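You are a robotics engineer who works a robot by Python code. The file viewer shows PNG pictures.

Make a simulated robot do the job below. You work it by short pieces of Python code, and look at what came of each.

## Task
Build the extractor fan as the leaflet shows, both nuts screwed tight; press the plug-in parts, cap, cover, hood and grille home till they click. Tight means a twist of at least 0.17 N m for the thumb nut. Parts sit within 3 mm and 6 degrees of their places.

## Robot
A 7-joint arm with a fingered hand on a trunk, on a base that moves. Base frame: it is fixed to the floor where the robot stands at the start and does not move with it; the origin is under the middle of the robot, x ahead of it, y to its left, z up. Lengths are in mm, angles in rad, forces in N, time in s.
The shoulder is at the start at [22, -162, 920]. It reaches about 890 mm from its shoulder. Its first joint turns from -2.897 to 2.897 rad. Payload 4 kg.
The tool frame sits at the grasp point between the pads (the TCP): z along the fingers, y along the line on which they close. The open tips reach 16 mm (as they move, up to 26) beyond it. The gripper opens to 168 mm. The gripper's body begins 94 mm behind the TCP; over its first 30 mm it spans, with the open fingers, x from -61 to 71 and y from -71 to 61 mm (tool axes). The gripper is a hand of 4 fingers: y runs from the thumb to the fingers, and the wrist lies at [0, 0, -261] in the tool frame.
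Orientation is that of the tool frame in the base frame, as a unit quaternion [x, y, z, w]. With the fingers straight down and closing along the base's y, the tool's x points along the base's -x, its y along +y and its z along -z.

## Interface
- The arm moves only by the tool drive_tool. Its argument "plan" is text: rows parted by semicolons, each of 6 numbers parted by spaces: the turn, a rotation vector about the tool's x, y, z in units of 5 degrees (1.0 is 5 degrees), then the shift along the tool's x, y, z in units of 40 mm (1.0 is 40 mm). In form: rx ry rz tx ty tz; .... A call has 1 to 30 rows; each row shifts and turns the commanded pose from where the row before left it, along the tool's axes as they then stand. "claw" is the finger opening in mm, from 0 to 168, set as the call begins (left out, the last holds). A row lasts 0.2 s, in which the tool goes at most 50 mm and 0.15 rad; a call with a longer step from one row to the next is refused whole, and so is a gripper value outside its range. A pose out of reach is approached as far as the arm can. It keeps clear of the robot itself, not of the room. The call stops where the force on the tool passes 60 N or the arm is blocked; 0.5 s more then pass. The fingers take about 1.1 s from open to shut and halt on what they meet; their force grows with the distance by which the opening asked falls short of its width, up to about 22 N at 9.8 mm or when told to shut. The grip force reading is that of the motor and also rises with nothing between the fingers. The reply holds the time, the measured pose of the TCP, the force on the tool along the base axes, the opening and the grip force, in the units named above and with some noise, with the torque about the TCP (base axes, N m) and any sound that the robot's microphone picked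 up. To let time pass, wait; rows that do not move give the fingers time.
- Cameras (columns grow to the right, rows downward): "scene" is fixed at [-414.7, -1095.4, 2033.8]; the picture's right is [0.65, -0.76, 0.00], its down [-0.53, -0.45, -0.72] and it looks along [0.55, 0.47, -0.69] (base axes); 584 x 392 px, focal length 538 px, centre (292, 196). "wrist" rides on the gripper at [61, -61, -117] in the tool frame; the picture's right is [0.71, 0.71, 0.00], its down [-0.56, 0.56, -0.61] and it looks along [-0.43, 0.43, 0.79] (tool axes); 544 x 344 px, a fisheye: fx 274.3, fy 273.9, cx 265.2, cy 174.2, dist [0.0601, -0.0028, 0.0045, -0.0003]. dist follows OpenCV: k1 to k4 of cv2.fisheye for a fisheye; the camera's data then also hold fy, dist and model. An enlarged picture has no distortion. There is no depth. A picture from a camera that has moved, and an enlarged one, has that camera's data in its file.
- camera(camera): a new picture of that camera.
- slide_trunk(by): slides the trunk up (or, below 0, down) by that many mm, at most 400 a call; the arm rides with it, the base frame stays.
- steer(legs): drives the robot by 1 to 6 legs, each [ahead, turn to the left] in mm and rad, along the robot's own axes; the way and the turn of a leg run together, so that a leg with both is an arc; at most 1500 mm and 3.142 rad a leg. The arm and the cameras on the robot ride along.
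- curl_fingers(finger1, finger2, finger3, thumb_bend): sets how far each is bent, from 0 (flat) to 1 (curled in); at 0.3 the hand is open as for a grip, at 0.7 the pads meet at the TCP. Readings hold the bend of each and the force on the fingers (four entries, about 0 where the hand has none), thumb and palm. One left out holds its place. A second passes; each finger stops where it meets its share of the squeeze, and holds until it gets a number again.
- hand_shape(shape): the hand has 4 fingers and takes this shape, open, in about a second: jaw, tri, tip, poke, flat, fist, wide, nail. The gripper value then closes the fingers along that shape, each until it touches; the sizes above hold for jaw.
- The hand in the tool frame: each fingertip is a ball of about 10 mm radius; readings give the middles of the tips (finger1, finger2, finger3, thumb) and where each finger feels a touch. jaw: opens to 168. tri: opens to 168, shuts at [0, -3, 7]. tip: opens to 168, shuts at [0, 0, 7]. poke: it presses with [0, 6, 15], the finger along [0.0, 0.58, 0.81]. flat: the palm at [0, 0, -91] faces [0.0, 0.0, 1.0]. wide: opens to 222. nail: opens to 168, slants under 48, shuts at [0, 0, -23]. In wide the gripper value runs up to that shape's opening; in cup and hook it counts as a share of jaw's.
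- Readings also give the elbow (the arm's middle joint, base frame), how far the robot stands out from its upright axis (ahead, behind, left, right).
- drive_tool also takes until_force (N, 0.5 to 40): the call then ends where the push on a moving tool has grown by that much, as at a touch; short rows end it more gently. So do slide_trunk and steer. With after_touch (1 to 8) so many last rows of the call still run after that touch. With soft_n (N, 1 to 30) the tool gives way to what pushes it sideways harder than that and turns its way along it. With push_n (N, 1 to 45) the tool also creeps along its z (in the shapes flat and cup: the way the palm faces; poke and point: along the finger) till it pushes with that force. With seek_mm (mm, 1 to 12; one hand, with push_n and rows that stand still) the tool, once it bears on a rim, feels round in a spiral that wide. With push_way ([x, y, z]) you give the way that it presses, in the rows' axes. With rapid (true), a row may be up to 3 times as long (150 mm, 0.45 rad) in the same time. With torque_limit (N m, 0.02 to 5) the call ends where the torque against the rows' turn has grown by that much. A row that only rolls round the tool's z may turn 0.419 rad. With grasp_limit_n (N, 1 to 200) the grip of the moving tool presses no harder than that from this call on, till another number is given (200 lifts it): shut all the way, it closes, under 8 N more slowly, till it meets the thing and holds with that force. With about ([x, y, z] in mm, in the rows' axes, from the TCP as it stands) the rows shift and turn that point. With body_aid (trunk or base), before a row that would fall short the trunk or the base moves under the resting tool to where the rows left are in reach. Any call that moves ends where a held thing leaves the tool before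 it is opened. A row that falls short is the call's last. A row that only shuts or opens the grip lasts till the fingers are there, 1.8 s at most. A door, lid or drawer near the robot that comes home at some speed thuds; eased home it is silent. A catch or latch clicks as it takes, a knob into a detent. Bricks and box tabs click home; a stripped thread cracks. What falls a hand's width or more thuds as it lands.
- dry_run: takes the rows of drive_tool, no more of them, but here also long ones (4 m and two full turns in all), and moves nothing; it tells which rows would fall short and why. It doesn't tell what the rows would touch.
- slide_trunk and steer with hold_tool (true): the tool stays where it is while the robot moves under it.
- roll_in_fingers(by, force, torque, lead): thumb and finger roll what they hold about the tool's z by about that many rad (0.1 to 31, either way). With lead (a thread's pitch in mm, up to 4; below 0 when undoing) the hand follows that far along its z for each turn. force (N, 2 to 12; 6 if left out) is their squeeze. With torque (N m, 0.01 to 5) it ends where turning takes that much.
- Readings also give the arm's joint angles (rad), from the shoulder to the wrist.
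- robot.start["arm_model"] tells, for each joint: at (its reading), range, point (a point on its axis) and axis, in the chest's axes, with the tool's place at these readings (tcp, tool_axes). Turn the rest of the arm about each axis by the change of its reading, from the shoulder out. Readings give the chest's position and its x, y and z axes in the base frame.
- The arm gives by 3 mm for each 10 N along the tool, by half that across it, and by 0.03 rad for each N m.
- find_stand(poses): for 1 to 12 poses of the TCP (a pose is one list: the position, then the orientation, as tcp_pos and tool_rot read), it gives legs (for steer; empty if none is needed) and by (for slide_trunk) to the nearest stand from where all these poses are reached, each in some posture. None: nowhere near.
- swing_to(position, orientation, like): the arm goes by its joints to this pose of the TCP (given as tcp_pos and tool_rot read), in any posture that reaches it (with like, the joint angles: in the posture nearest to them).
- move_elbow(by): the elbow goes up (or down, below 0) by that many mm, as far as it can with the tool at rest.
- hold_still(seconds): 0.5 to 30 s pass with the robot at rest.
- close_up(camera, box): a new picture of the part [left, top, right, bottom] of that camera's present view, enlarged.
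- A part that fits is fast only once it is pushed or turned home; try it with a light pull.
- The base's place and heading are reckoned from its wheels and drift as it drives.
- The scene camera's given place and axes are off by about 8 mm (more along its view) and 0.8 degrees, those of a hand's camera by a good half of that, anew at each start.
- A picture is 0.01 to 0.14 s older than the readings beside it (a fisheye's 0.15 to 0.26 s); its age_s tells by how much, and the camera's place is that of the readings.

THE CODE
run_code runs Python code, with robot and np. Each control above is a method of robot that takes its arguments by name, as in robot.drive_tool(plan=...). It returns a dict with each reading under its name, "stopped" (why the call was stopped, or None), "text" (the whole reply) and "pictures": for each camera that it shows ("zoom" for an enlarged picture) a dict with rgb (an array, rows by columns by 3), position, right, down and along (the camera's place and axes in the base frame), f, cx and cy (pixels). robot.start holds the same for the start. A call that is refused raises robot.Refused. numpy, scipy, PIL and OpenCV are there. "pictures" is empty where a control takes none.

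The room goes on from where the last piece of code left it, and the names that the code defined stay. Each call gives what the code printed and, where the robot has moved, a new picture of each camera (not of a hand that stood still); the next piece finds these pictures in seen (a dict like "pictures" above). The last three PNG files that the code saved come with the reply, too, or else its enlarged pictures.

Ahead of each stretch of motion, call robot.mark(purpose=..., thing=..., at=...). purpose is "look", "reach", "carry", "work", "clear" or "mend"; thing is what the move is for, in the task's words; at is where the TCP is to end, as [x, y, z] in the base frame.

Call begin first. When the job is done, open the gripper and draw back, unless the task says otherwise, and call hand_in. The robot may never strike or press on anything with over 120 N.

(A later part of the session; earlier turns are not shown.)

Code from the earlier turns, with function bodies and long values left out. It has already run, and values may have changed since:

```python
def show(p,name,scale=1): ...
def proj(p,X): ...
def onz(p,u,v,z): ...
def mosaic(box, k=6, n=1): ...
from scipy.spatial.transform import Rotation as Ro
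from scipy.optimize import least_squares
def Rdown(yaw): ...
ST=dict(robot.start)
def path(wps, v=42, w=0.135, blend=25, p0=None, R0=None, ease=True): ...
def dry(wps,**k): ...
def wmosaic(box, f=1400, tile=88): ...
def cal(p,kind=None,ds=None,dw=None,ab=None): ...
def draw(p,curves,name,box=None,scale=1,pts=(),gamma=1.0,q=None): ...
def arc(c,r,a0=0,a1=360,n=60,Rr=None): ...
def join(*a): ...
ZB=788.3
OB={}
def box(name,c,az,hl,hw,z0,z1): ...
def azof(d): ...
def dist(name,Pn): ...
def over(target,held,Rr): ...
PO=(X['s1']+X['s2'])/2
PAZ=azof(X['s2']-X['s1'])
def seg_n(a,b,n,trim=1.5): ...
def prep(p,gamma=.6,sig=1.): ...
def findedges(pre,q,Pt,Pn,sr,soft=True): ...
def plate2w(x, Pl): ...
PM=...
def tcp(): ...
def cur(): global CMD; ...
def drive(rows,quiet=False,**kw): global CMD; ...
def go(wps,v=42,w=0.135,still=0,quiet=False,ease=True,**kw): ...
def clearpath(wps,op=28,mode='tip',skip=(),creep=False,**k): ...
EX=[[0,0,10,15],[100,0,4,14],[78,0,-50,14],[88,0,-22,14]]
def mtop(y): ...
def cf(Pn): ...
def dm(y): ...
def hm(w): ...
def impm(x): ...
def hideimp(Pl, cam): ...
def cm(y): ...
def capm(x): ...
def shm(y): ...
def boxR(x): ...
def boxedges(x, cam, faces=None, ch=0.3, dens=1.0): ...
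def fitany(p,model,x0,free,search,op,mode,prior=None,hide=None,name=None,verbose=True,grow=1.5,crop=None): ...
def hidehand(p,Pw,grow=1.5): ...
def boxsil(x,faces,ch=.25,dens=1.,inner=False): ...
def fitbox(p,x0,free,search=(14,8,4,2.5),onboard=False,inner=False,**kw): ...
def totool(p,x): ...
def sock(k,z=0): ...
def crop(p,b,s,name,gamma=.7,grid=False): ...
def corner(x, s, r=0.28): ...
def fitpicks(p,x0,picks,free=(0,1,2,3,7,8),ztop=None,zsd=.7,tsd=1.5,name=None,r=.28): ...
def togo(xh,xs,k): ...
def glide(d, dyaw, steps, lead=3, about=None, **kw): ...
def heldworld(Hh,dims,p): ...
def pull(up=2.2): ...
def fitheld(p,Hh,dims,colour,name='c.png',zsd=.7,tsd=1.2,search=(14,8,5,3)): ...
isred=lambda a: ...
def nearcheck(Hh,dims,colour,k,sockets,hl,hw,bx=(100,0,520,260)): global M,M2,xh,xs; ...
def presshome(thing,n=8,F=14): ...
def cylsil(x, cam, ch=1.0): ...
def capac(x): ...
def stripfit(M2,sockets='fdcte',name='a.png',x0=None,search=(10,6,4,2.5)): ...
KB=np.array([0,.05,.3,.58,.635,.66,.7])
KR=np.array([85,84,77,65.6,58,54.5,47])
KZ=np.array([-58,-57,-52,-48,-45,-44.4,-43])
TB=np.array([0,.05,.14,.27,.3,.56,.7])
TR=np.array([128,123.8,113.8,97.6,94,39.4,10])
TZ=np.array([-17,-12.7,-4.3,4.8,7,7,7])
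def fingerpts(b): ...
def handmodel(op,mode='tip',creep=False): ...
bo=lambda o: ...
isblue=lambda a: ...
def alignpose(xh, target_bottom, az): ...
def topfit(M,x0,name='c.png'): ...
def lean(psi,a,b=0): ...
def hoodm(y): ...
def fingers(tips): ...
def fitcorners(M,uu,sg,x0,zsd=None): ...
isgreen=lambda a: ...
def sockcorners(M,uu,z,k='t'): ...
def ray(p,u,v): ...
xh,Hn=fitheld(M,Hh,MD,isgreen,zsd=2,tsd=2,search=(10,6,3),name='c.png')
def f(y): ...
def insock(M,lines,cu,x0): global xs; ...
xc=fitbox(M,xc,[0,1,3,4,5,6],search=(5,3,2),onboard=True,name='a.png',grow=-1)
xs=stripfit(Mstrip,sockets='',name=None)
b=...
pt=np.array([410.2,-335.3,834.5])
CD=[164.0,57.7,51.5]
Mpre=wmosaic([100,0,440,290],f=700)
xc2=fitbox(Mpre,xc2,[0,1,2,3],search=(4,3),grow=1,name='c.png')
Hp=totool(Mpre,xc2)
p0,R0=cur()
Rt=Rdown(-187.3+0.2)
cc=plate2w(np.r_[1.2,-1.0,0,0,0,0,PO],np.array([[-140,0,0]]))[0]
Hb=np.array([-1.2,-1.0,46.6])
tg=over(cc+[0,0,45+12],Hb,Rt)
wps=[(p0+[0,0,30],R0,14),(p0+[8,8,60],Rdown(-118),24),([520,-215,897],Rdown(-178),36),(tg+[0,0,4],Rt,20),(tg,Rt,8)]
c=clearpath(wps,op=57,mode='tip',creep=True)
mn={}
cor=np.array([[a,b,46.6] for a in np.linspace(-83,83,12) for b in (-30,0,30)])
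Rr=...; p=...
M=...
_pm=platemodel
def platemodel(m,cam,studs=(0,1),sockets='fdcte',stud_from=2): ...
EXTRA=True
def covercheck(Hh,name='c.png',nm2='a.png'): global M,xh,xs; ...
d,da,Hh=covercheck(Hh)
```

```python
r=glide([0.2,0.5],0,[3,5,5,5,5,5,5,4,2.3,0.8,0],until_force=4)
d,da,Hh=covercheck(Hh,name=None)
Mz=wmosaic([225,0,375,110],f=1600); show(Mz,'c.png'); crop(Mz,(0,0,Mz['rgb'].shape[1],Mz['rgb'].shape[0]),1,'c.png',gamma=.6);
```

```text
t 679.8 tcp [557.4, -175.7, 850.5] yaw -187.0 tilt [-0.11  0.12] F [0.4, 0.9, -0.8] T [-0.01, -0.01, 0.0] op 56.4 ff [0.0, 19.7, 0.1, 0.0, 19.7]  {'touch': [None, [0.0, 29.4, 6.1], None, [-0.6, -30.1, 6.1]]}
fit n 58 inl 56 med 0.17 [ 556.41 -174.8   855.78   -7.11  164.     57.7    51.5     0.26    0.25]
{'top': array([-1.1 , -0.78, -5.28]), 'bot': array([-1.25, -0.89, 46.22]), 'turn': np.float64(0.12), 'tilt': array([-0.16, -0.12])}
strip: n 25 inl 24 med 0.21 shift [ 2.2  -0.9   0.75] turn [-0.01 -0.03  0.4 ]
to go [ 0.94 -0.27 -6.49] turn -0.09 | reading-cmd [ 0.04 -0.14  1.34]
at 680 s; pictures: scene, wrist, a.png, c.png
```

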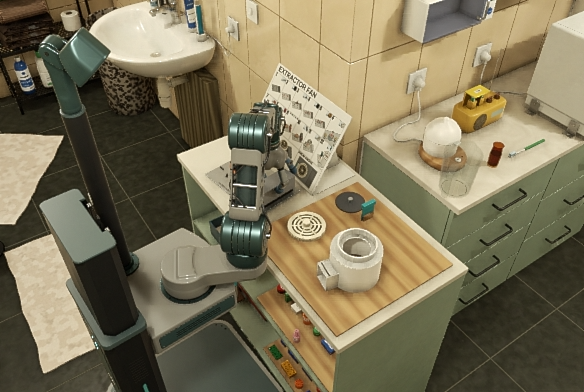

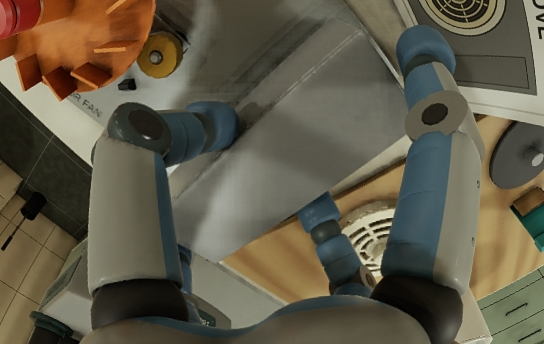

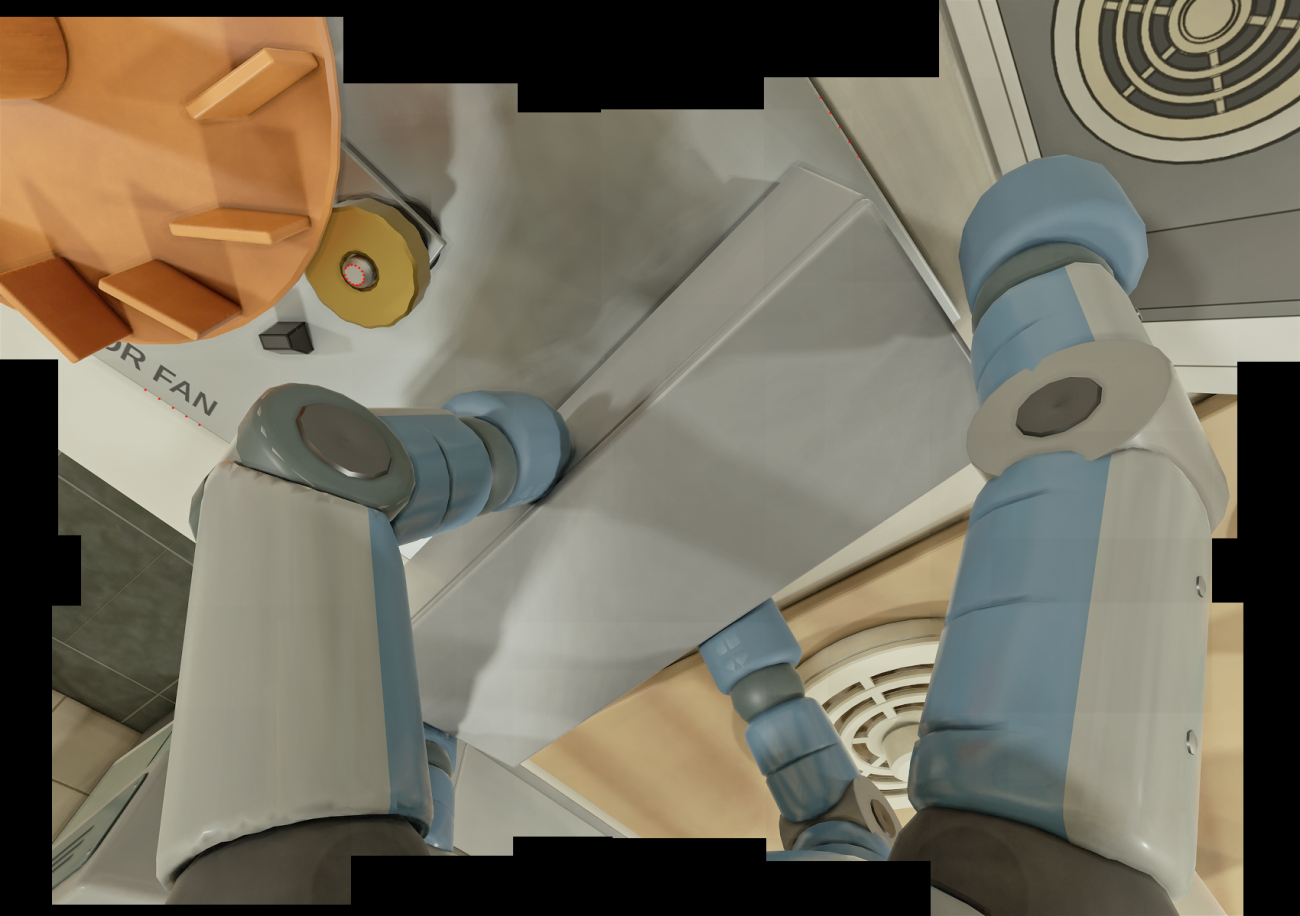

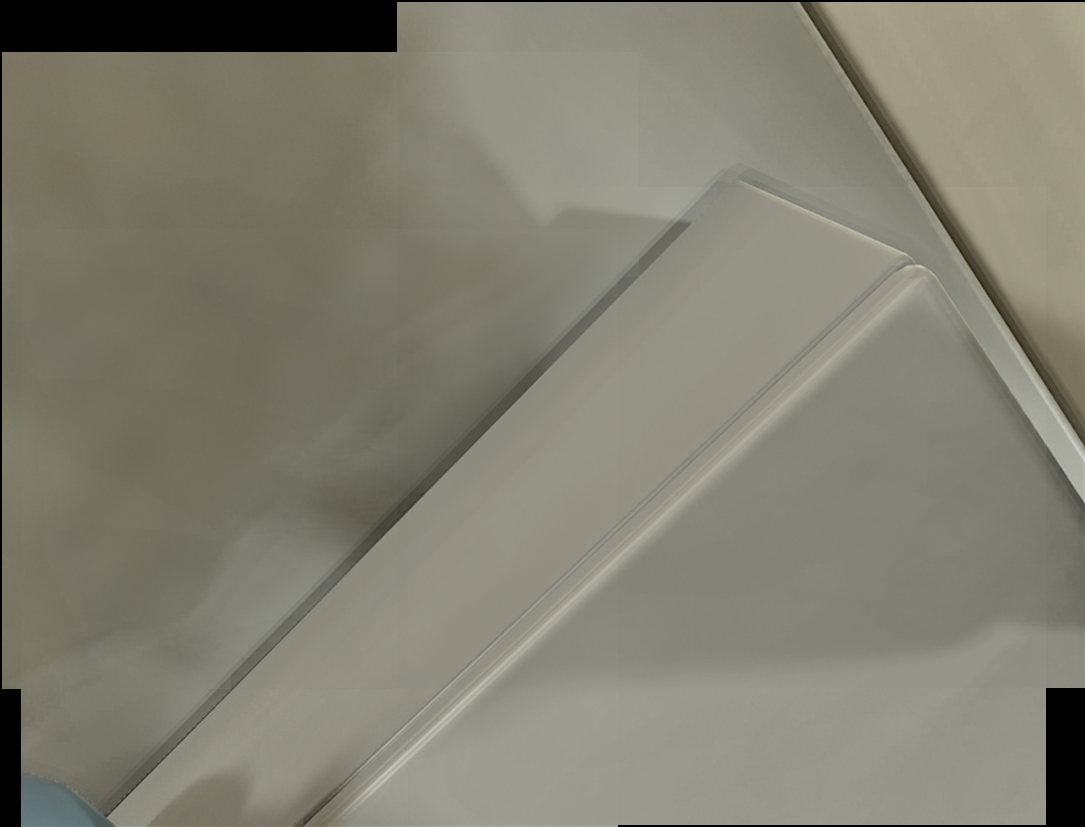

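```python
import inspect
print(tcp(), ST.keys() if hasattr(ST,'keys') else ST)
print({k:v for k,v in OB.items()})
```

```text
[ 557.4 -175.7  850.5] dict_keys(['stopped', 'text', 'time_s', 'tcp_pos', 'tool_rot', 'wrist_force', 'wrist_torque', 'opening', 'grip_force', 'shape', 'bend', 'finger forces', 'fingertips', 'touch', 'joint angles', 'elbow', "joints allow a turn about the tool's z of", 'trunk travel left (down, up)', 'robot x, y, heading', 'stands out', 'chest position', 'chest axes', 'pictures'])
{'filter': ('c', array([ 706.35, -393.27]), 50, np.float64(787.0885793964486), 790.5999999999999), 'fk': ('c', array([ 706.35, -393.27]), 8, np.float64(787.0885793964486), np.float64(806.9800788768874)), 'grille': ('c', array([ 521.5, -354. ]), 61, np.float64(787.0885793964486), 800), 'gk': ('c', array([ 520.19, -353.48]), 11, np.float64(787.0885793964486), np.float64(818.9115786503017)), 'motor': ('c', array([573.4 , -35.14]), 24, np.float64(797.6595086151309), np.float64(828.1595086151309)), 'shaft': ('c', array([573.4 , -35.14]), 3, np.float64(797.6595086151309), np.float64(879.6595086151309)), 'shutter': ('b', array([ 682.91, -475.96]), np.float64(163.935890524431), np.float64(24.95757773135814), np.float64(6.296901654331557), np.float64(787.0885793964486), np.float64(856.9116771824038)), 's1': ('c', array([567.17, -88.99]), 3, 785.8, np.float64(828.0413774426352)), 's2': ('c', array([581.57,  20.12]), 3, 785.8, np.float64(828.0406121355026)), 'strip': ('b', array([ 556.31, -173.23]), np.float64(-7.295620749914782), np.float64(77.86078302990866), np.float64(24.52679927546728), 785.8, np.float64(797.4453528500101)), 'lug0': ('c', array([625.32,   5.32]), 6, 785.8, 797.8), 'lug1': ('c', array([614.52, -85.3 ]), 6, 785.8, 797.8), 'lug2': ('c', array([522.32, -73.86]), 6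, 785.8, 797.8), 'lug3': ('c', array([534.07,  17.53]), 6, 785.8, 797.8), 'hood': ('c', array([ 472.64, -575.89]), 74.5, np.float64(787.0885793964486), 896), 'hoodtop': ('c', array([ 472.64, -575.89]), 56, np.float64(787.0885793964486), 918), 'duct': ('b', array([ 393.61, -533.18]), -27, 20, 30, np.float64(787.0885793964486), 848.3), 'gA': ('c', array([566.11, -89.85]), 9, np.float64(785.6595086151309), np.float64(797.6595086151309)), 'gB': ('c', array([580.7 ,  19.56]), 9, np.float64(785.6595086151309), np.float64(797.6595086151309)), 'bar': ('b', array([573.4 , -35.14]), np.float64(82.40358758132037), 64, 11, np.float64(797.6595086151309), np.float64(800.6595086151309)), 'gC': ('c', array([566.11, -89.85]), 9, np.float64(800.6595086151309), np.float64(812.6595086151309)), 'gD': ('c', array([580.7 ,  19.56]), 9, np.float64(800.6595086151309), np.float64(812.6595086151309)), 'nA': ('c', array([566.11, -89.85]), 12.5, np.float64(812.6595086151309), np.float64(824.6595086151309)), 'nB': ('c', array([580.7 ,  19.56]), 12.5, np.float64(812.6595086151309), np.float64(824.6595086151309)), 'imp': ('c', array([573.2, -35.6]), 50.3, 838, 857), 'hub': ('c', array([573.2, -35.6]), 9, 838, 866.5), 'capon': ('c', array([573.2, -35.6]), 9, 866, 884.5), 'in_e': ('b', array([ 614.79, -182.53]), 82.8, 20, 8, np.float64(785.6595086151309), np.float64(815.6595086151309)), 'in_f': ('b', array([ 491.44, -166.08]), 82.8, 13, 7, np.float64(785.6595086151309), np.float64(818.6595086151309)), 'in_c': ('c', array([ 551.4 , -174.08]), 13, np.float64(785.6595086151309), np.float64(830.6595086151309)), 'in_d': ('b', array([ 518.79, -169.73]), 82.8, 11, 11, np.float64(785.6595086151309), np.float64(821.6595086151309)), 'in_t': ('b', array([ 585.2, -179. ]), 82.8, 17, 10, np.float64(785.6595086151309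), np.float64(827.6595086151309)), 'held': ('b', array([ 556.41, -174.8 ]), np.float64(-7.112603022866938), 82.5, 29, np.float64(803.7827960327537), np.float64(855.7827960327537))}
at 680 s; pictures: none, as the robot has not moved
```

```python
d,da,Hh=covercheck(Hh)
print(cur()[0],tcp())
```

```text
fit n 58 inl 57 med 0.17 [ 556.41 -174.8   855.78   -7.11  164.     57.7    51.5     0.25    0.25]
{'top': array([-1.1 , -0.78, -5.28]), 'bot': array([-1.24, -0.89, 46.22]), 'turn': np.float64(0.12), 'tilt': array([-0.16, -0.11])}
strip: n 25 inl 24 med 0.21 shift [ 2.2  -0.9   0.75] turn [-0.01 -0.03  0.39]
to go [ 0.93 -0.27 -6.49] turn -0.09 | reading-cmd [ 0.04 -0.14  1.34]
[ 557.36 -175.56  849.16] [ 557.4 -175.7  850.5]
at 680 s; pictures: c.png, a.png
```

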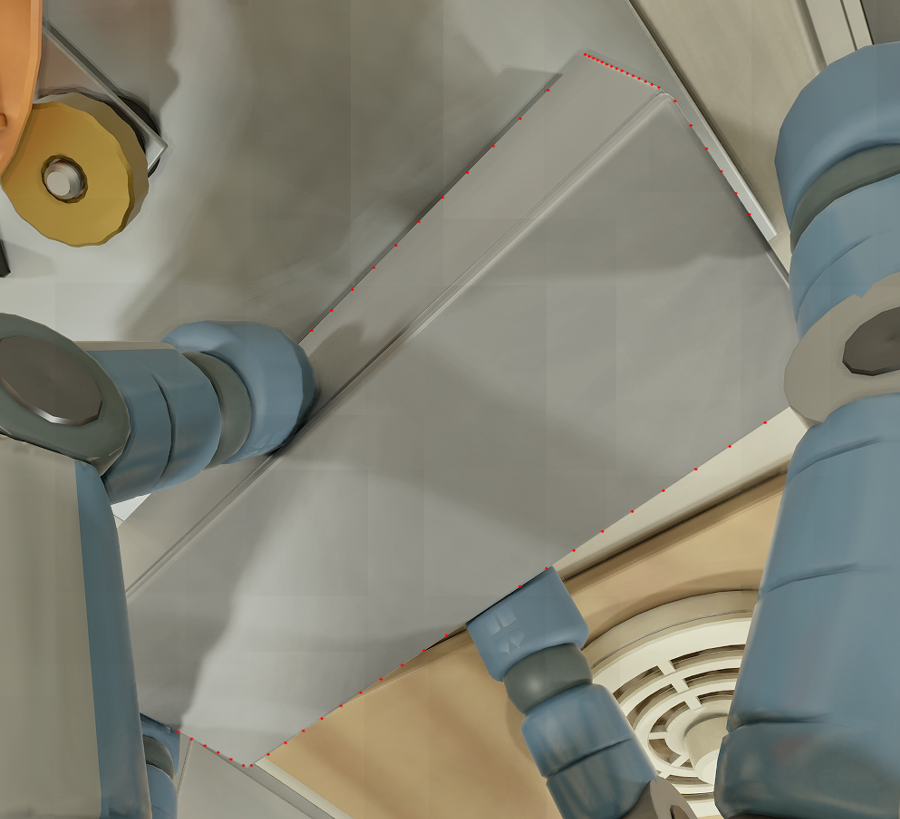

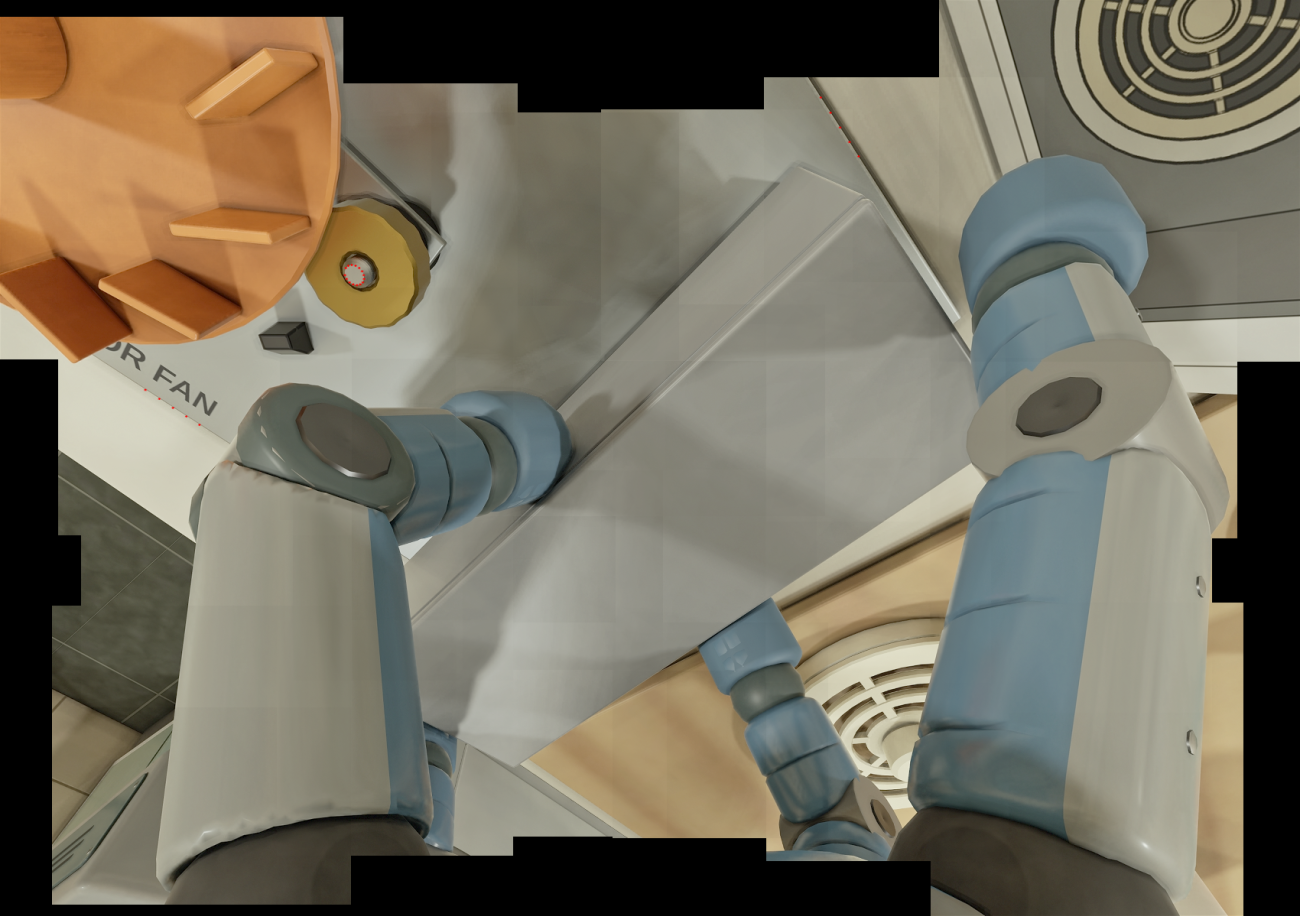

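```python
robot.mark(purpose='carry',thing='cover',at=[558.1,-175.9,833.0])
r=glide([0.6,-0.2],0,[2.5,2.5,2,2,2,2,2,2,1.5],lead=2,until_force=4)
print(r['text'][:600]); print(r.get('heard'))
```

```text
t 682.2 tcp [556.8, -175.3, 832.0] yaw -187.0 tilt [-0.11  0.12] F [-1.3, 2.4, -1.9] T [0.04, -0.02, 0.01] op 56.2 ff [0.0, 19.0, 0.1, 0.0, 20.9] STOP: stopped in row 9: the force on the tool changed by as much as was asked; the commanded pose now lies on the ro {'touch': [None, [-0.2, 28.1, 5.9], None, [0.3, -29.7, 5.6]], 'heard': 'snap'}
time_s: 682.2
tcp_pos: [556.8, -175.3, 832.0]
tool_rot: [0.998, -0.061, -0.001, -0.001]
wrist_force: [-1.3, 2.4, -1.9]
wrist_torque: [0.04, -0.02, 0.01]
opening: 56.2
grip_force: 21.7
shape: tip
bend: [0.27, 0.58, 0.28, 0.56]
finger forces: [0.0, 19.0, 0.1, 0.0, 20.9, 0.0]
fingertips: [[96.5, -0.1, 4.3], [-0.7, 34.0, 5.6], [-97.0, 0.6, 5.2], [-0.1, -35.4, 6.4]]
touch: [-, [-0.2, 28.1, 5.9], -, [0.3, -29.7, 5.6]]
joint angles: [0.503, -1.264, 0.344, 1.874, -0.007, 0.925, 2.251]
elbow: [347.4, -307.4, 1235.9]
joints allow a turn about the tool's z of: [0.698, -5.236]
trunk travel left (down, up)
snap
at 682 s; pictures: scene, wrist
```

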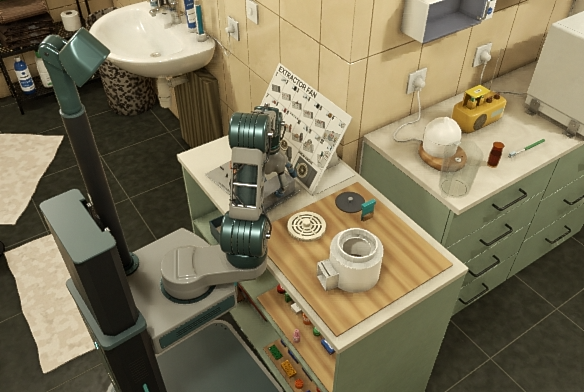

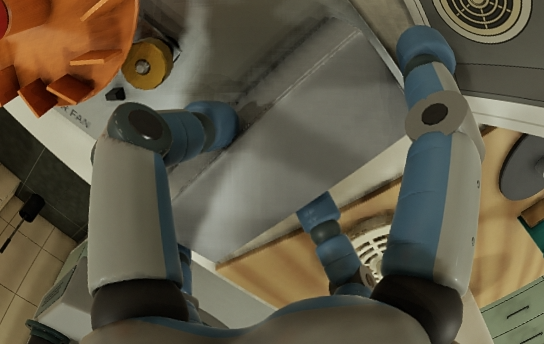

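```python
print(r['stopped'])
robot.mark(purpose='work',thing='cover',at=[556.8,-175.3,833.5])
print(pull(1.6))
d,da,Hh2=covercheck(Hh)
```

```text
stopped in row 9: the force on the tool changed by as much as was asked; the commanded pose now lies on the row's line, as far along as the tool got
t 683.1 tcp [556.7, -175.7, 832.4] yaw -187.0 tilt [-0.1   0.24] F [0.3, 3.6, -7.3] T [0.13, -0.02, -0.02] op 56.0 ff [0.1, 17.4, 0.0, 0.0, 20.9]  {'mean force': [0.4, 3.57, -6.92], 'touch': [None, [-1.0, 27.8, 5.8], None, [-0.1, -30.6, 6.1]]}
(-6.92, None)
fit n 56 inl 56 med 0.14 [ 555.71 -173.98  837.3    -7.19  164.     57.7    51.5     0.06   -0.12]
{'top': array([-1.2 , -1.6 , -4.89]), 'bot': array([-0.99, -1.47, 46.61]), 'turn': np.float64(0.19), 'tilt': array([0.24, 0.15])}
strip: n 31 inl 30 med 0.18 shift [ 1.06 -0.13  0.07] turn [-0.01 -0.04  0.33]
to go [ 0.16 -0.14 11.31] turn -0.08 | reading-cmd [-1.2  -0.02 -2.26]
at 683 s; pictures: scene, wrist, c.png, a.png
```

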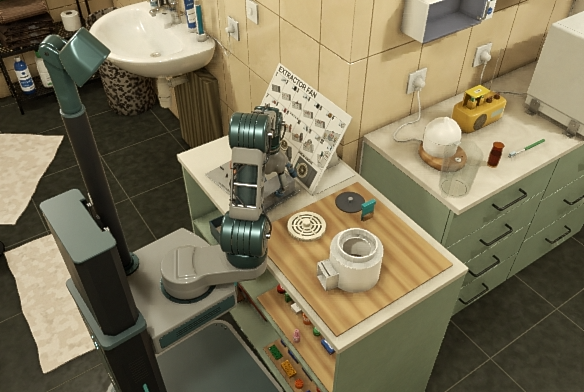

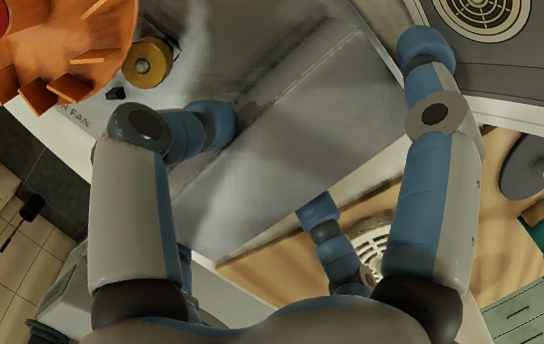

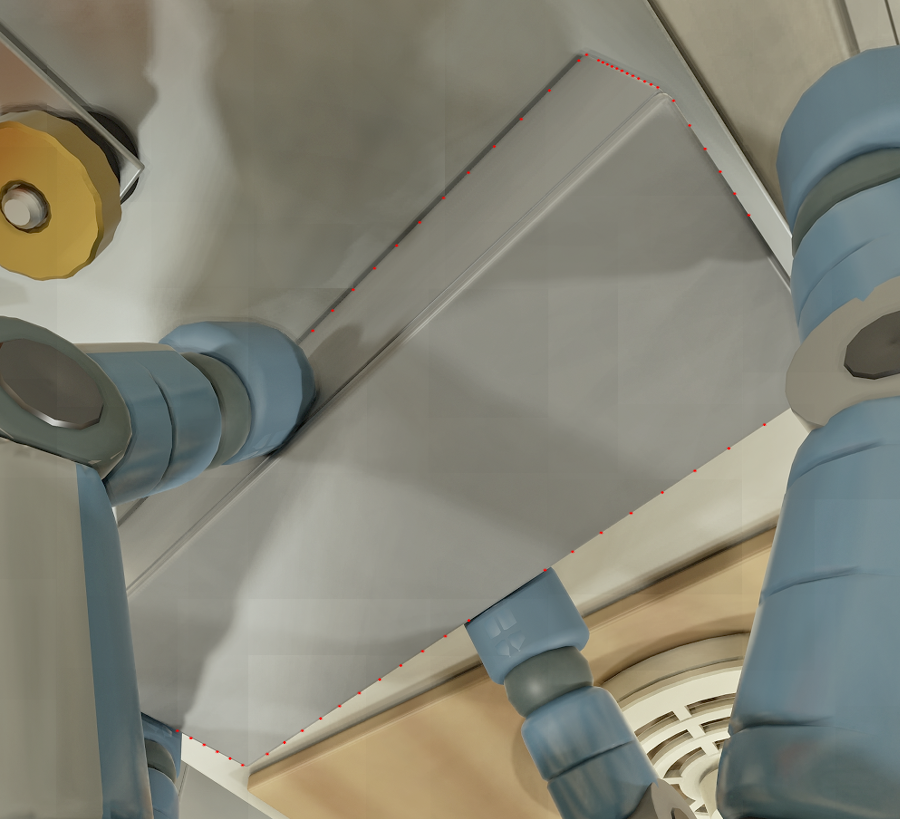

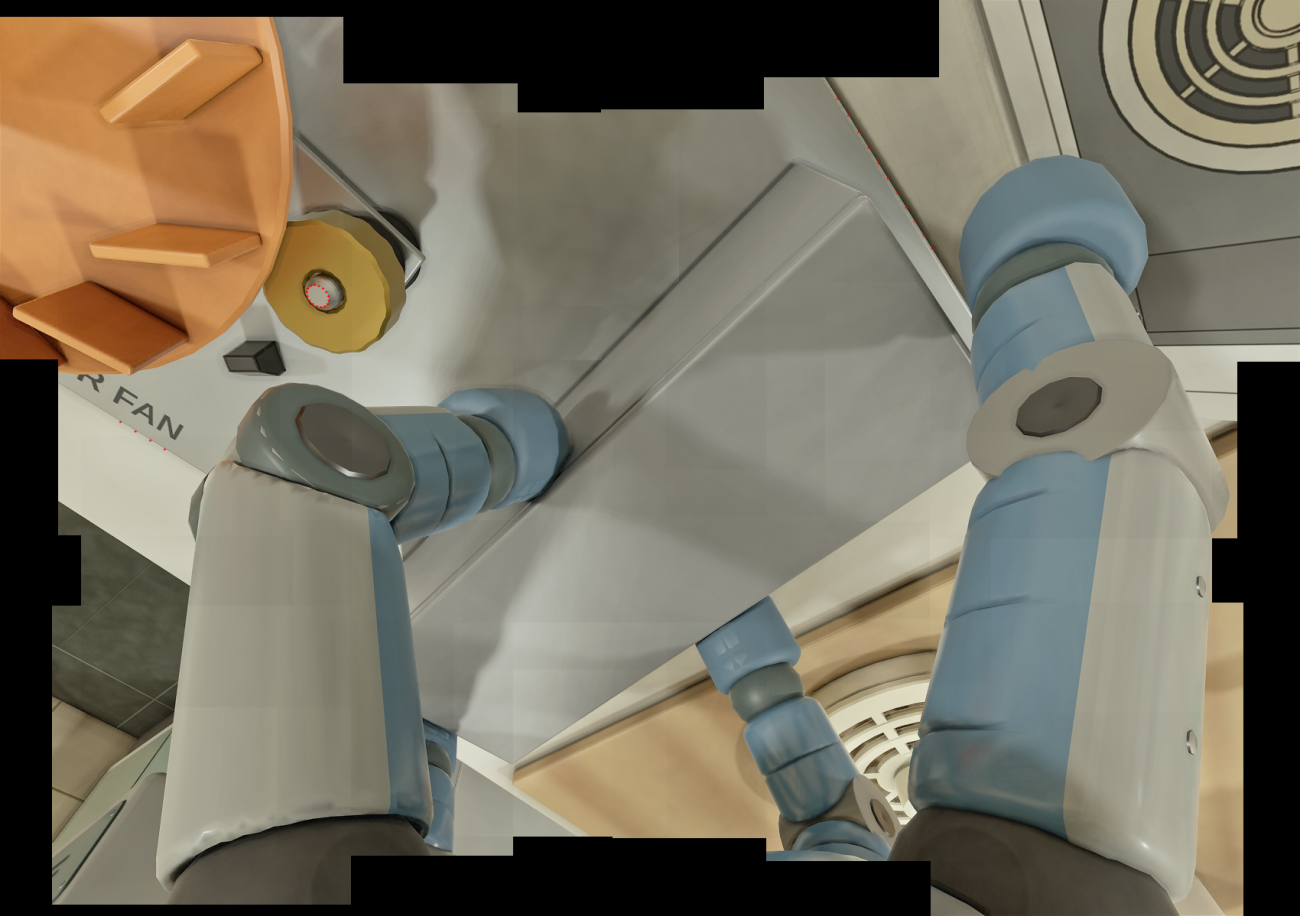

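```python
print(EX); print(PM)
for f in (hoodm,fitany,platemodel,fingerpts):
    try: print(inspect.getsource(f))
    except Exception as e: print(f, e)
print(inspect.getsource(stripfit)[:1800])
S=robot.camera(camera='scene')['pictures']['scene']
Sh=mosaic([305,215,400,305],k=6,n=3); show(Sh,'h.png',2)
Sl=mosaic([255,60,360,200],k=6,n=3); show(Sl,'l3.png',1.6)
```

```text
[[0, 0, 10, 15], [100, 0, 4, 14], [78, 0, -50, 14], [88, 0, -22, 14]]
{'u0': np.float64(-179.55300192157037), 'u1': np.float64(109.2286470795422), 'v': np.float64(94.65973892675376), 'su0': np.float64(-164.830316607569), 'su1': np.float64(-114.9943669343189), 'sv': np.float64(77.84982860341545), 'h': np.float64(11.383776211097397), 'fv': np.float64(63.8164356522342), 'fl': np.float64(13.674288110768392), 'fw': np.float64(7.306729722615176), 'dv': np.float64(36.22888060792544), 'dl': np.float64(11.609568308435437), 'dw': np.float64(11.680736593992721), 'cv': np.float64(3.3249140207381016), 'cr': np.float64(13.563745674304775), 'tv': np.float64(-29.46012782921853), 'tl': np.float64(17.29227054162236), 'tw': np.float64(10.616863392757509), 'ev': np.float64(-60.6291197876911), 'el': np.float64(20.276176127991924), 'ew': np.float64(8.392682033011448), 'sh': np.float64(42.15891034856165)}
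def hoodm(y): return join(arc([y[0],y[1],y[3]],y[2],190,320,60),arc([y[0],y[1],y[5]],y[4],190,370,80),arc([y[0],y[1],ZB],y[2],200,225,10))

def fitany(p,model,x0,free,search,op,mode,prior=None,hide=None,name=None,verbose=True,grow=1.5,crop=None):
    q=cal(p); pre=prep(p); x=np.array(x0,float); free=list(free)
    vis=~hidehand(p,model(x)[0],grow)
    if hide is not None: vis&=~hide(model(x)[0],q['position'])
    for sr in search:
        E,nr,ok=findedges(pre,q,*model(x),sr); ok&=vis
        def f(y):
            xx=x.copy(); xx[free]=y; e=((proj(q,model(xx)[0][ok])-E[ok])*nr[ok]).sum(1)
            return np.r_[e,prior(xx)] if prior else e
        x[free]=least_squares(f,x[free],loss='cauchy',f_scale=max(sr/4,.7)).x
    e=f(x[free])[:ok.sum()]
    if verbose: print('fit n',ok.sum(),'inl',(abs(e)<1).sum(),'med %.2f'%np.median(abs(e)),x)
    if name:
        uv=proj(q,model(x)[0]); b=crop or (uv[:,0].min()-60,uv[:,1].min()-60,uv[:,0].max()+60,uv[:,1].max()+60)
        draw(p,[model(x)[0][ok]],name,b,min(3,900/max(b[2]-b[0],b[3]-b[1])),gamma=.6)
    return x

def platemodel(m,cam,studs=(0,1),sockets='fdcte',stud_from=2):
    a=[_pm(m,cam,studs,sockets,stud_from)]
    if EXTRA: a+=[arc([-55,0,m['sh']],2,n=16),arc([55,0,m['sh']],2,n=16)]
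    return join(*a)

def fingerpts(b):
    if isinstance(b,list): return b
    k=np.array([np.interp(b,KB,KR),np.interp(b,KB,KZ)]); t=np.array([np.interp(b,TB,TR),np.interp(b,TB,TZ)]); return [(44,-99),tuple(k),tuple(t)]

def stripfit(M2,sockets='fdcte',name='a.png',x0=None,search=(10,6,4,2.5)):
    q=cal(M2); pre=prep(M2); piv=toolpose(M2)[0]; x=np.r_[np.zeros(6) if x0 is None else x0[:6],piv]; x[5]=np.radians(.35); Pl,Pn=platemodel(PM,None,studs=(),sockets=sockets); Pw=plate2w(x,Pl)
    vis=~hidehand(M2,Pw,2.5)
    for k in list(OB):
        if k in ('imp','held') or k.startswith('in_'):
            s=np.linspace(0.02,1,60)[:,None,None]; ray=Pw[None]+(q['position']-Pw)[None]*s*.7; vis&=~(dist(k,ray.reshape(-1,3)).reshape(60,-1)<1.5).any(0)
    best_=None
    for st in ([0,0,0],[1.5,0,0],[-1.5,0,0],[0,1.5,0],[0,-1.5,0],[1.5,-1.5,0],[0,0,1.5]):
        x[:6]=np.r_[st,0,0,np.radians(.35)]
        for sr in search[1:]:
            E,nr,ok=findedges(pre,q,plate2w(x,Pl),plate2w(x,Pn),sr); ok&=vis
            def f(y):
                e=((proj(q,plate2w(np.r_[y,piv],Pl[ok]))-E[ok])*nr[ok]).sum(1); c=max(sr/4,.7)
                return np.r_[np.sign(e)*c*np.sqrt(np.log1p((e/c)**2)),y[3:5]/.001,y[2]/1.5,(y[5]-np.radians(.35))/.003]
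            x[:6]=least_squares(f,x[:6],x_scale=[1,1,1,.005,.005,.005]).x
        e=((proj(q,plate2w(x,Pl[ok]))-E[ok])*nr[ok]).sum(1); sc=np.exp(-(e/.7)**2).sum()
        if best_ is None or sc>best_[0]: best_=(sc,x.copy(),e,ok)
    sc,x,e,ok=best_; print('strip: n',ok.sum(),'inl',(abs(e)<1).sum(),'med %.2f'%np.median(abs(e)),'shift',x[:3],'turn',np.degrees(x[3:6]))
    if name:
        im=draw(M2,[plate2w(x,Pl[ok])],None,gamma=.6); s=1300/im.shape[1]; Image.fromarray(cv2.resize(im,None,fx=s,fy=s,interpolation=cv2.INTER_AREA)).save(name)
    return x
at 683 s; pictures: h.png, l3.png
```

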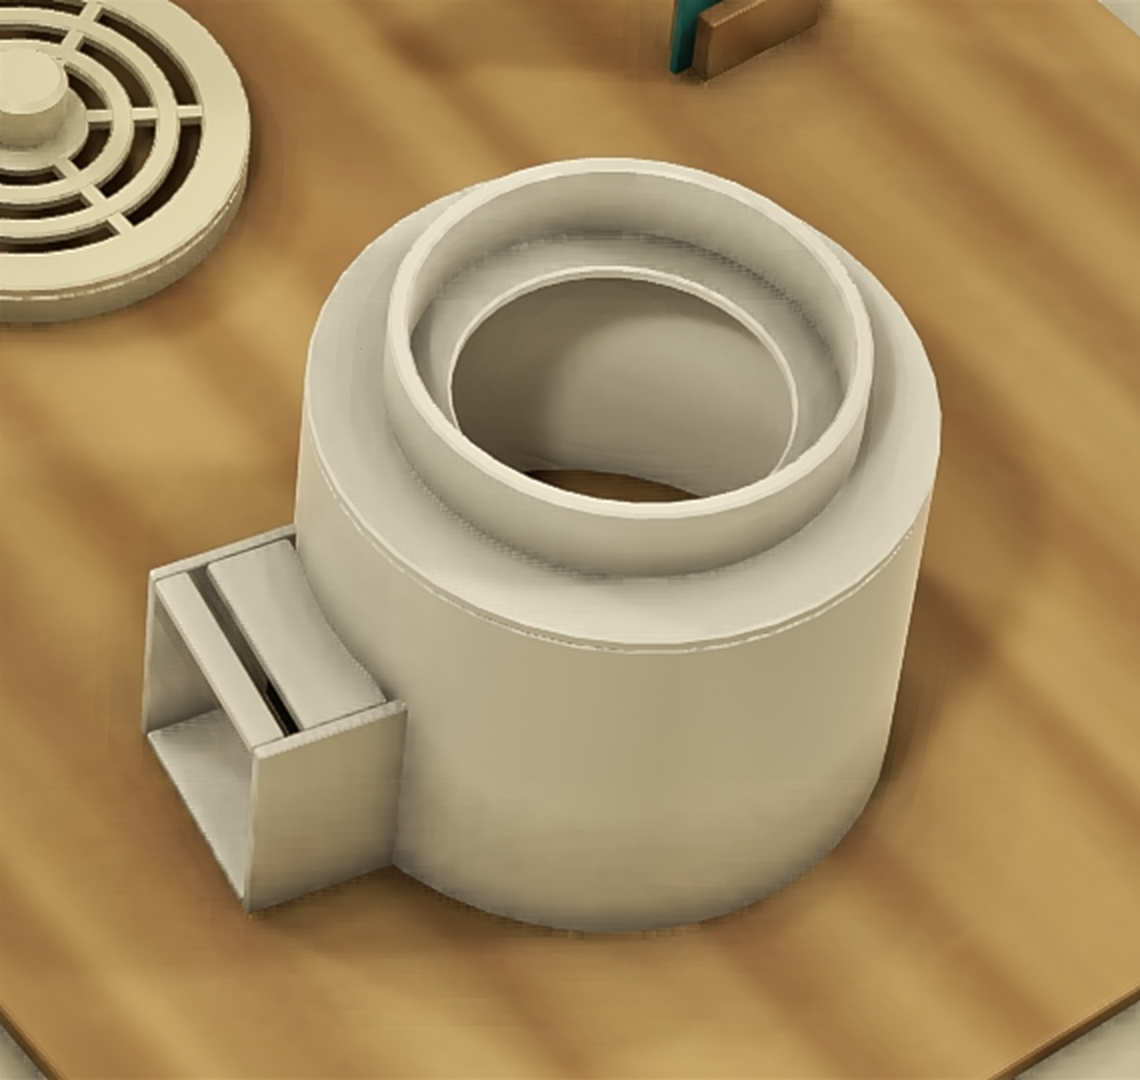

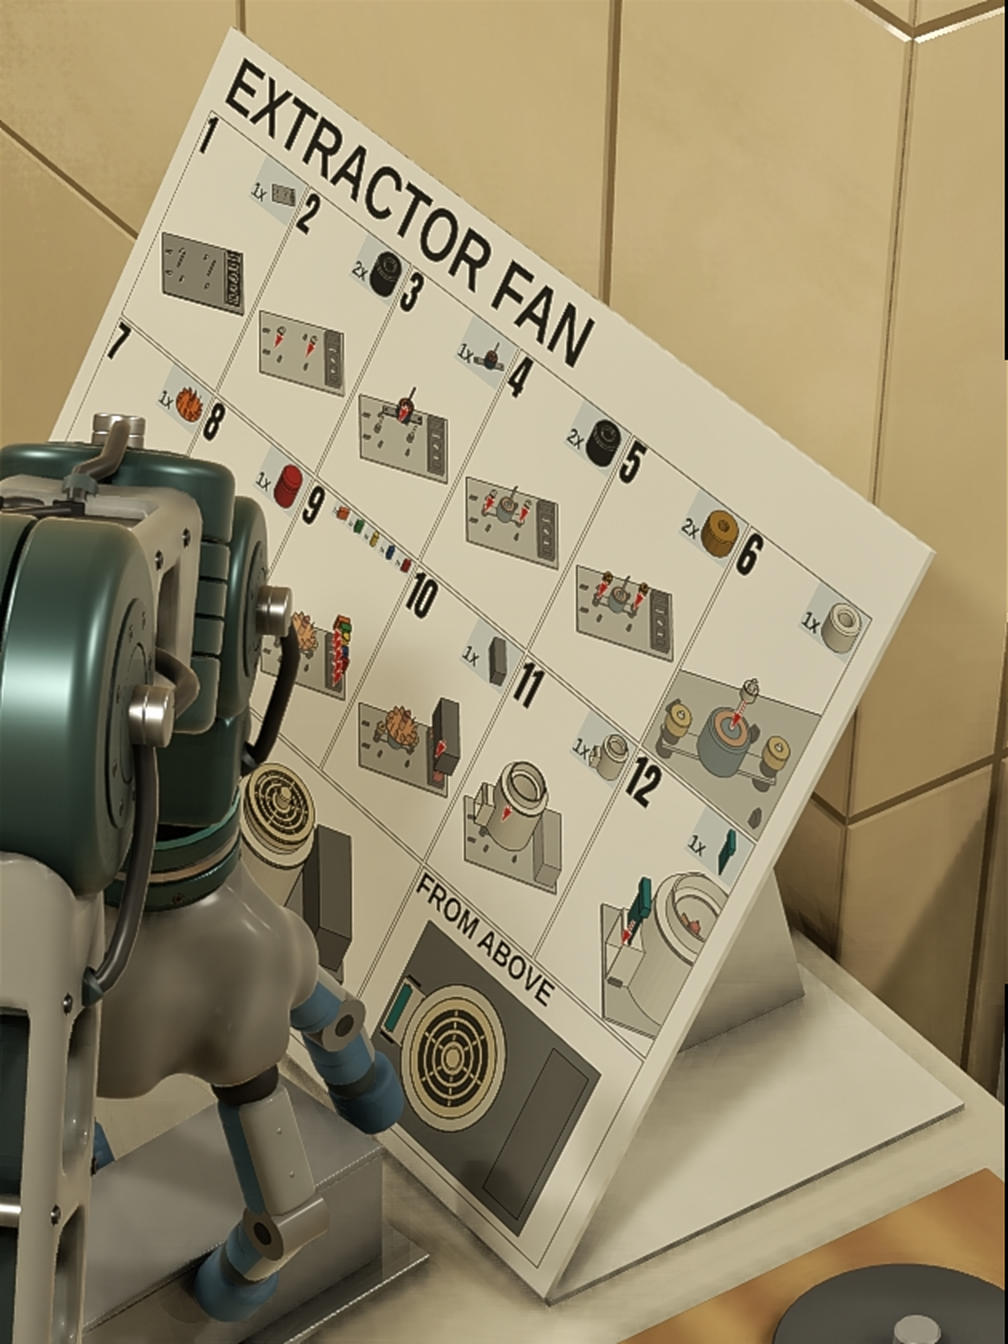

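```python
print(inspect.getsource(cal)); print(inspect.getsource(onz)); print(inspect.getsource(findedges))
q=cal(Sh)
b=onz(q,np.array([[143,734],[247,910]])/2,ZB); print(b, np.linalg.norm(b[0]-b[1]), azof((b[0]-b[1])[:2]))
for z in (840,845,847,849,852):
    print(z,onz(q,np.array([[150,571],[254,750],[297,523],[406,703],[196,570],[295,735]])/2,z)[:,:2].round(1).tolist())
```

```text
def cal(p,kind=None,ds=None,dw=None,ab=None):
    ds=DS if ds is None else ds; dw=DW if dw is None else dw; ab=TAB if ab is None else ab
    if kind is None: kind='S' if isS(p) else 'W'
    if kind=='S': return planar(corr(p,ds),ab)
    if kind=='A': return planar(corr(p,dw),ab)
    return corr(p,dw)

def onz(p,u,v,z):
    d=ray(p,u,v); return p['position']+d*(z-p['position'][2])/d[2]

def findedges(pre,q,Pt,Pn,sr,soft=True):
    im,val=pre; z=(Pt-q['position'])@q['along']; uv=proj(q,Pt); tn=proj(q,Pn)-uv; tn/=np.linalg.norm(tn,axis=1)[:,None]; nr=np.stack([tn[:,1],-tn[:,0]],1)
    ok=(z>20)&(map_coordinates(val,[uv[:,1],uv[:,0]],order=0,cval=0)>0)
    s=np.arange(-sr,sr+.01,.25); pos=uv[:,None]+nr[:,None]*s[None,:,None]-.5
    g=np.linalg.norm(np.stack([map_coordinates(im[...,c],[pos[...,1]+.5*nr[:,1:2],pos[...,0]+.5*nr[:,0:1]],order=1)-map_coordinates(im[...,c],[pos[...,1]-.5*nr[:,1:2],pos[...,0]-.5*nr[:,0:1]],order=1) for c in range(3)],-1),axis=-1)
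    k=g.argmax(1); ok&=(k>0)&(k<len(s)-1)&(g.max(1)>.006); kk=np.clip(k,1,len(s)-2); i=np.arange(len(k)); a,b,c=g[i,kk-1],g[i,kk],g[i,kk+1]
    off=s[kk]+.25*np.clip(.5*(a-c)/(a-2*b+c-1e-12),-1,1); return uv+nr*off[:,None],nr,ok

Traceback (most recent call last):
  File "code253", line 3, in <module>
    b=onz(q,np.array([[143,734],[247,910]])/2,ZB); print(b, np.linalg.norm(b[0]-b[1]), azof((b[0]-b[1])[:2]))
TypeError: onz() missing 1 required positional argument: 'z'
at 683 s; pictures: none, as the robot has not moved
```

```python
def onzs(q,uv,z): return np.array([onz(q,u,v,z) for u,v in np.array(uv,float)])
q=cal(Sh)
b=onzs(q,np.array([[143,734],[247,910]])/2,ZB); print(b, np.linalg.norm(b[0]-b[1]), azof((b[0]-b[1])[:2]))
for z in (840,845,847,849,852):
    print(z,onzs(q,np.array([[150,571],[254,750],[297,523],[406,703],[196,570],[295,735]])/2,z)[:,:2].round(1).tolist())
# hood model: pose x=[cx,cy,zbottom,az,tx,ty], shape dict
HS=dict(R=74.,hs=108.,r=55.7,hr=131.,ri=52.,du=106.,dv=29.,dh=62.,rl=40.,hl=110.)
def hoodR(x): return Ro.from_rotvec(np.radians([x[4],x[5],0]))*Ro.from_euler('z',x[3],degrees=True)
def h2w(x,Pl): return np.array(x[:3])+hoodR(x).apply(Pl)
def hoodloc(m,camloc,parts):
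    a=[]; az=azof(camloc[:2]); D=np.linalg.norm(camloc[:2])
    if 'r' in parts: a+=[arc([0,0,m['hr']-.4],m['r']-.3,az+100,az+260,50)]
    if 'i' in parts: a+=[arc([0,0,m['hr']-.4],m['ri']+.3,az-60,az+60,50)]
    if 's' in parts: a+=[arc([0,0,m['hs']-.5],m['R']-.3,az+95,az+125,14),arc([0,0,m['hs']-.5],m['R']-.3,az-125,az-95,14)]
    if 'b' in parts: a+=[arc([0,0,0.5],m['R']-.3,az+5,az+75,30)]
    if 'v' in parts:
        t=np.degrees(np.arccos(m['R']/D))
        for s,z0 in((1,5),(-1,70)):
            e=np.array([np.cos(np.radians(az+s*t)),np.sin(np.radians(az+s*t)),0])*m['R']; a.append(seg_n(e+[0,0,z0],e+[0,0,m['hs']-3],24))
    if 'd' in parts:
        u,v,h=m['du'],m['dv'],m['dh']
        a+=[seg_n([u,-v,0],[u,-v,h],16,3),seg_n([u,-v,0],[u,v,0],16,3),seg_n([u,-v,h],[76,-v,h],10,2),seg_n([u,v,0],[72,v,0],10,2)]
    return join(*a)
keys=['R','hs','r','hr','ri','du','dv','dh']
def mod(y):
    x=[y[0],y[1],ZB,y[2],0,0]; m=dict(HS); m.update(zip(keys,y[3:])); cl=hoodR(x).inv().apply(q['position']-x[:3]); a,b=hoodloc(m,cl,'risbvd'); return h2w(x,a),h2w(x,b)
Sh['tips']=np.array(ST['fingertips'])
y=np.r_[472.6,-575.9,154,[HS[k] for k in keys]]
pre=prep(Sh)
for sr in (10,6,3,2):
    E,nr,ok=findedges(pre,q,*mod(y),sr)
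    y=least_squares(lambda y:((proj(q,mod(y)[0][ok])-E[ok])*nr[ok]).sum(1),y,loss='cauchy',f_scale=max(sr/4,.7)).x
e=((proj(q,mod(y)[0][ok])-E[ok])*nr[ok]).sum(1); print(ok.sum(),np.median(abs(e)),y[:3],dict(zip(keys,y[3:].round(1))))
_=draw(Sh,[mod(y)[0]],'h.png',scale=2)
```

```text
[[ 391.83 -501.05  787.09]
 [ 366.45 -552.77  787.09]] 57.613506706797054 63.86254037419361
840 [[397.4, -496.5], [370.9, -548.5], [432.1, -514.2], [405.0, -567.1], [404.8, -504.7], [380.6, -553.0]]
845 [[394.0, -499.0], [367.6, -550.7], [428.6, -516.5], [401.6, -569.3], [401.4, -507.1], [377.2, -555.3]]
847 [[392.7, -500.0], [366.3, -551.6], [427.2, -517.5], [400.2, -570.1], [400.0, -508.1], [375.9, -556.2]]
849 [[391.3, -501.0], [365.0, -552.5], [425.7, -518.5], [398.8, -571.0], [398.6, -509.1], [374.6, -557.1]]
852 [[389.3, -502.4], [363.0, -553.9], [423.6, -519.9], [396.8, -572.3], [396.6, -510.5], [372.6, -558.4]]
252 0.1822607702982979 [ 473.7  -574.74  152.55] {'R': np.float64(74.2), 'hs': np.float64(108.5), 'r': np.float64(55.9), 'hr': np.float64(130.5), 'ri': np.float64(51.5), 'du': np.float64(105.6), 'dv': np.float64(30.7), 'dh': np.float64(58.1)}
at 683 s; pictures: h.png
```

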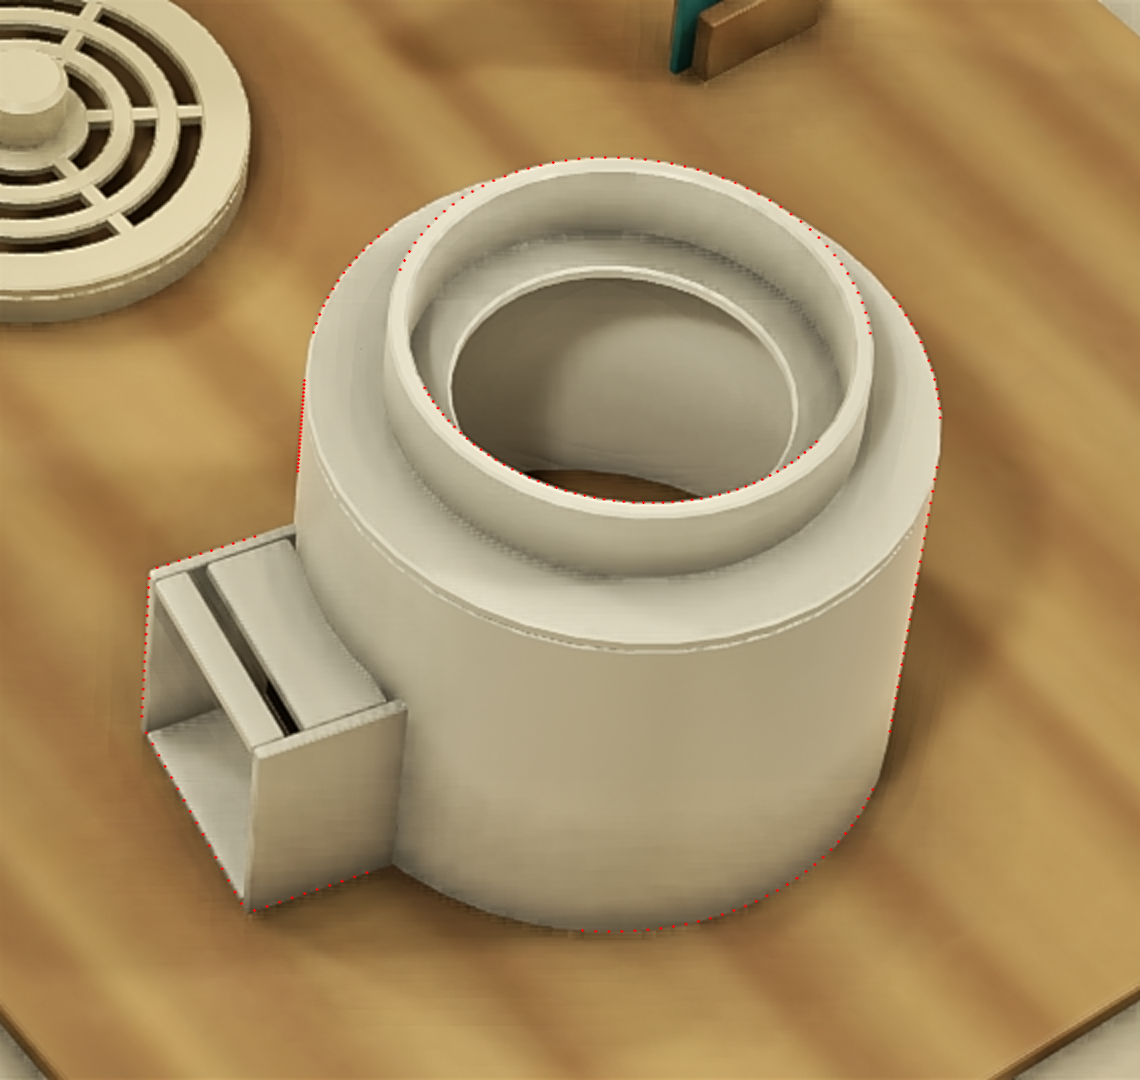

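```python
OB.pop('held',None)
for k in list(OB):
    if k.startswith('in_'): OB.pop(k)
box('cover',[555.6,-174.0],82.8,29,82.5,785.7,837.3); print(OB['cover'])
OB['hood']=('c',np.array([473.7,-574.7]),74.3,ZB,895.6); OB['hoodtop']=('c',np.array([473.7,-574.7]),56,ZB,917.6)
print(KB,KR,KZ); print(TB,TR,TZ)
p0=cur()[0]
W=[(p0+[0,0,35],Rdown(-187),25),([540,-300,935],Rdown(-170)),([480,-540,962],Rdown(-125)),([473.7,-574.7,958],Rdown(-120))]
clearpath(W,op=72,mode='tip',skip=('cover',)); clearpath(W,op=72,mode='tip')
print(dry(W))
```

```text
('b', array([ 555.6, -174. ]), 82.8, 29, 82.5, 785.7, 837.3)
[0.   0.05 0.3  0.58 0.64 0.66 0.7 ] [85.  84.  77.  65.6 58.  54.5 47. ] [-58.  -57.  -52.  -48.  -45.  -44.4 -43. ]
[0.   0.05 0.14 0.27 0.3  0.56 0.7 ] [128.  123.8 113.8  97.6  94.   39.4  10. ] [-17.  -12.7  -4.3   4.8   7.    7.    7. ]
[(13.4, 'imp', array([ 558., -176.,  839.])), (14.4, 'nA', array([ 558., -176.,  839.])), (19.6, 'leaflet', array([ 558., -176.,  839.]))]
[(4.6, 'cover', array([ 558., -176.,  839.])), (13.4, 'imp', array([ 558., -176.,  839.])), (14.4, 'nA', array([ 558., -176.,  839.]))]
13 every row is in reach
fingertips at the last pose, as now bent (base frame): [[522.0, -491.0, 953.0], [503.0, -592.0, 952.0], [425.0, -659.0, 953.0], [441.0, -556.0, 952.0]]
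None
at 683 s; pictures: scene, wrist
```

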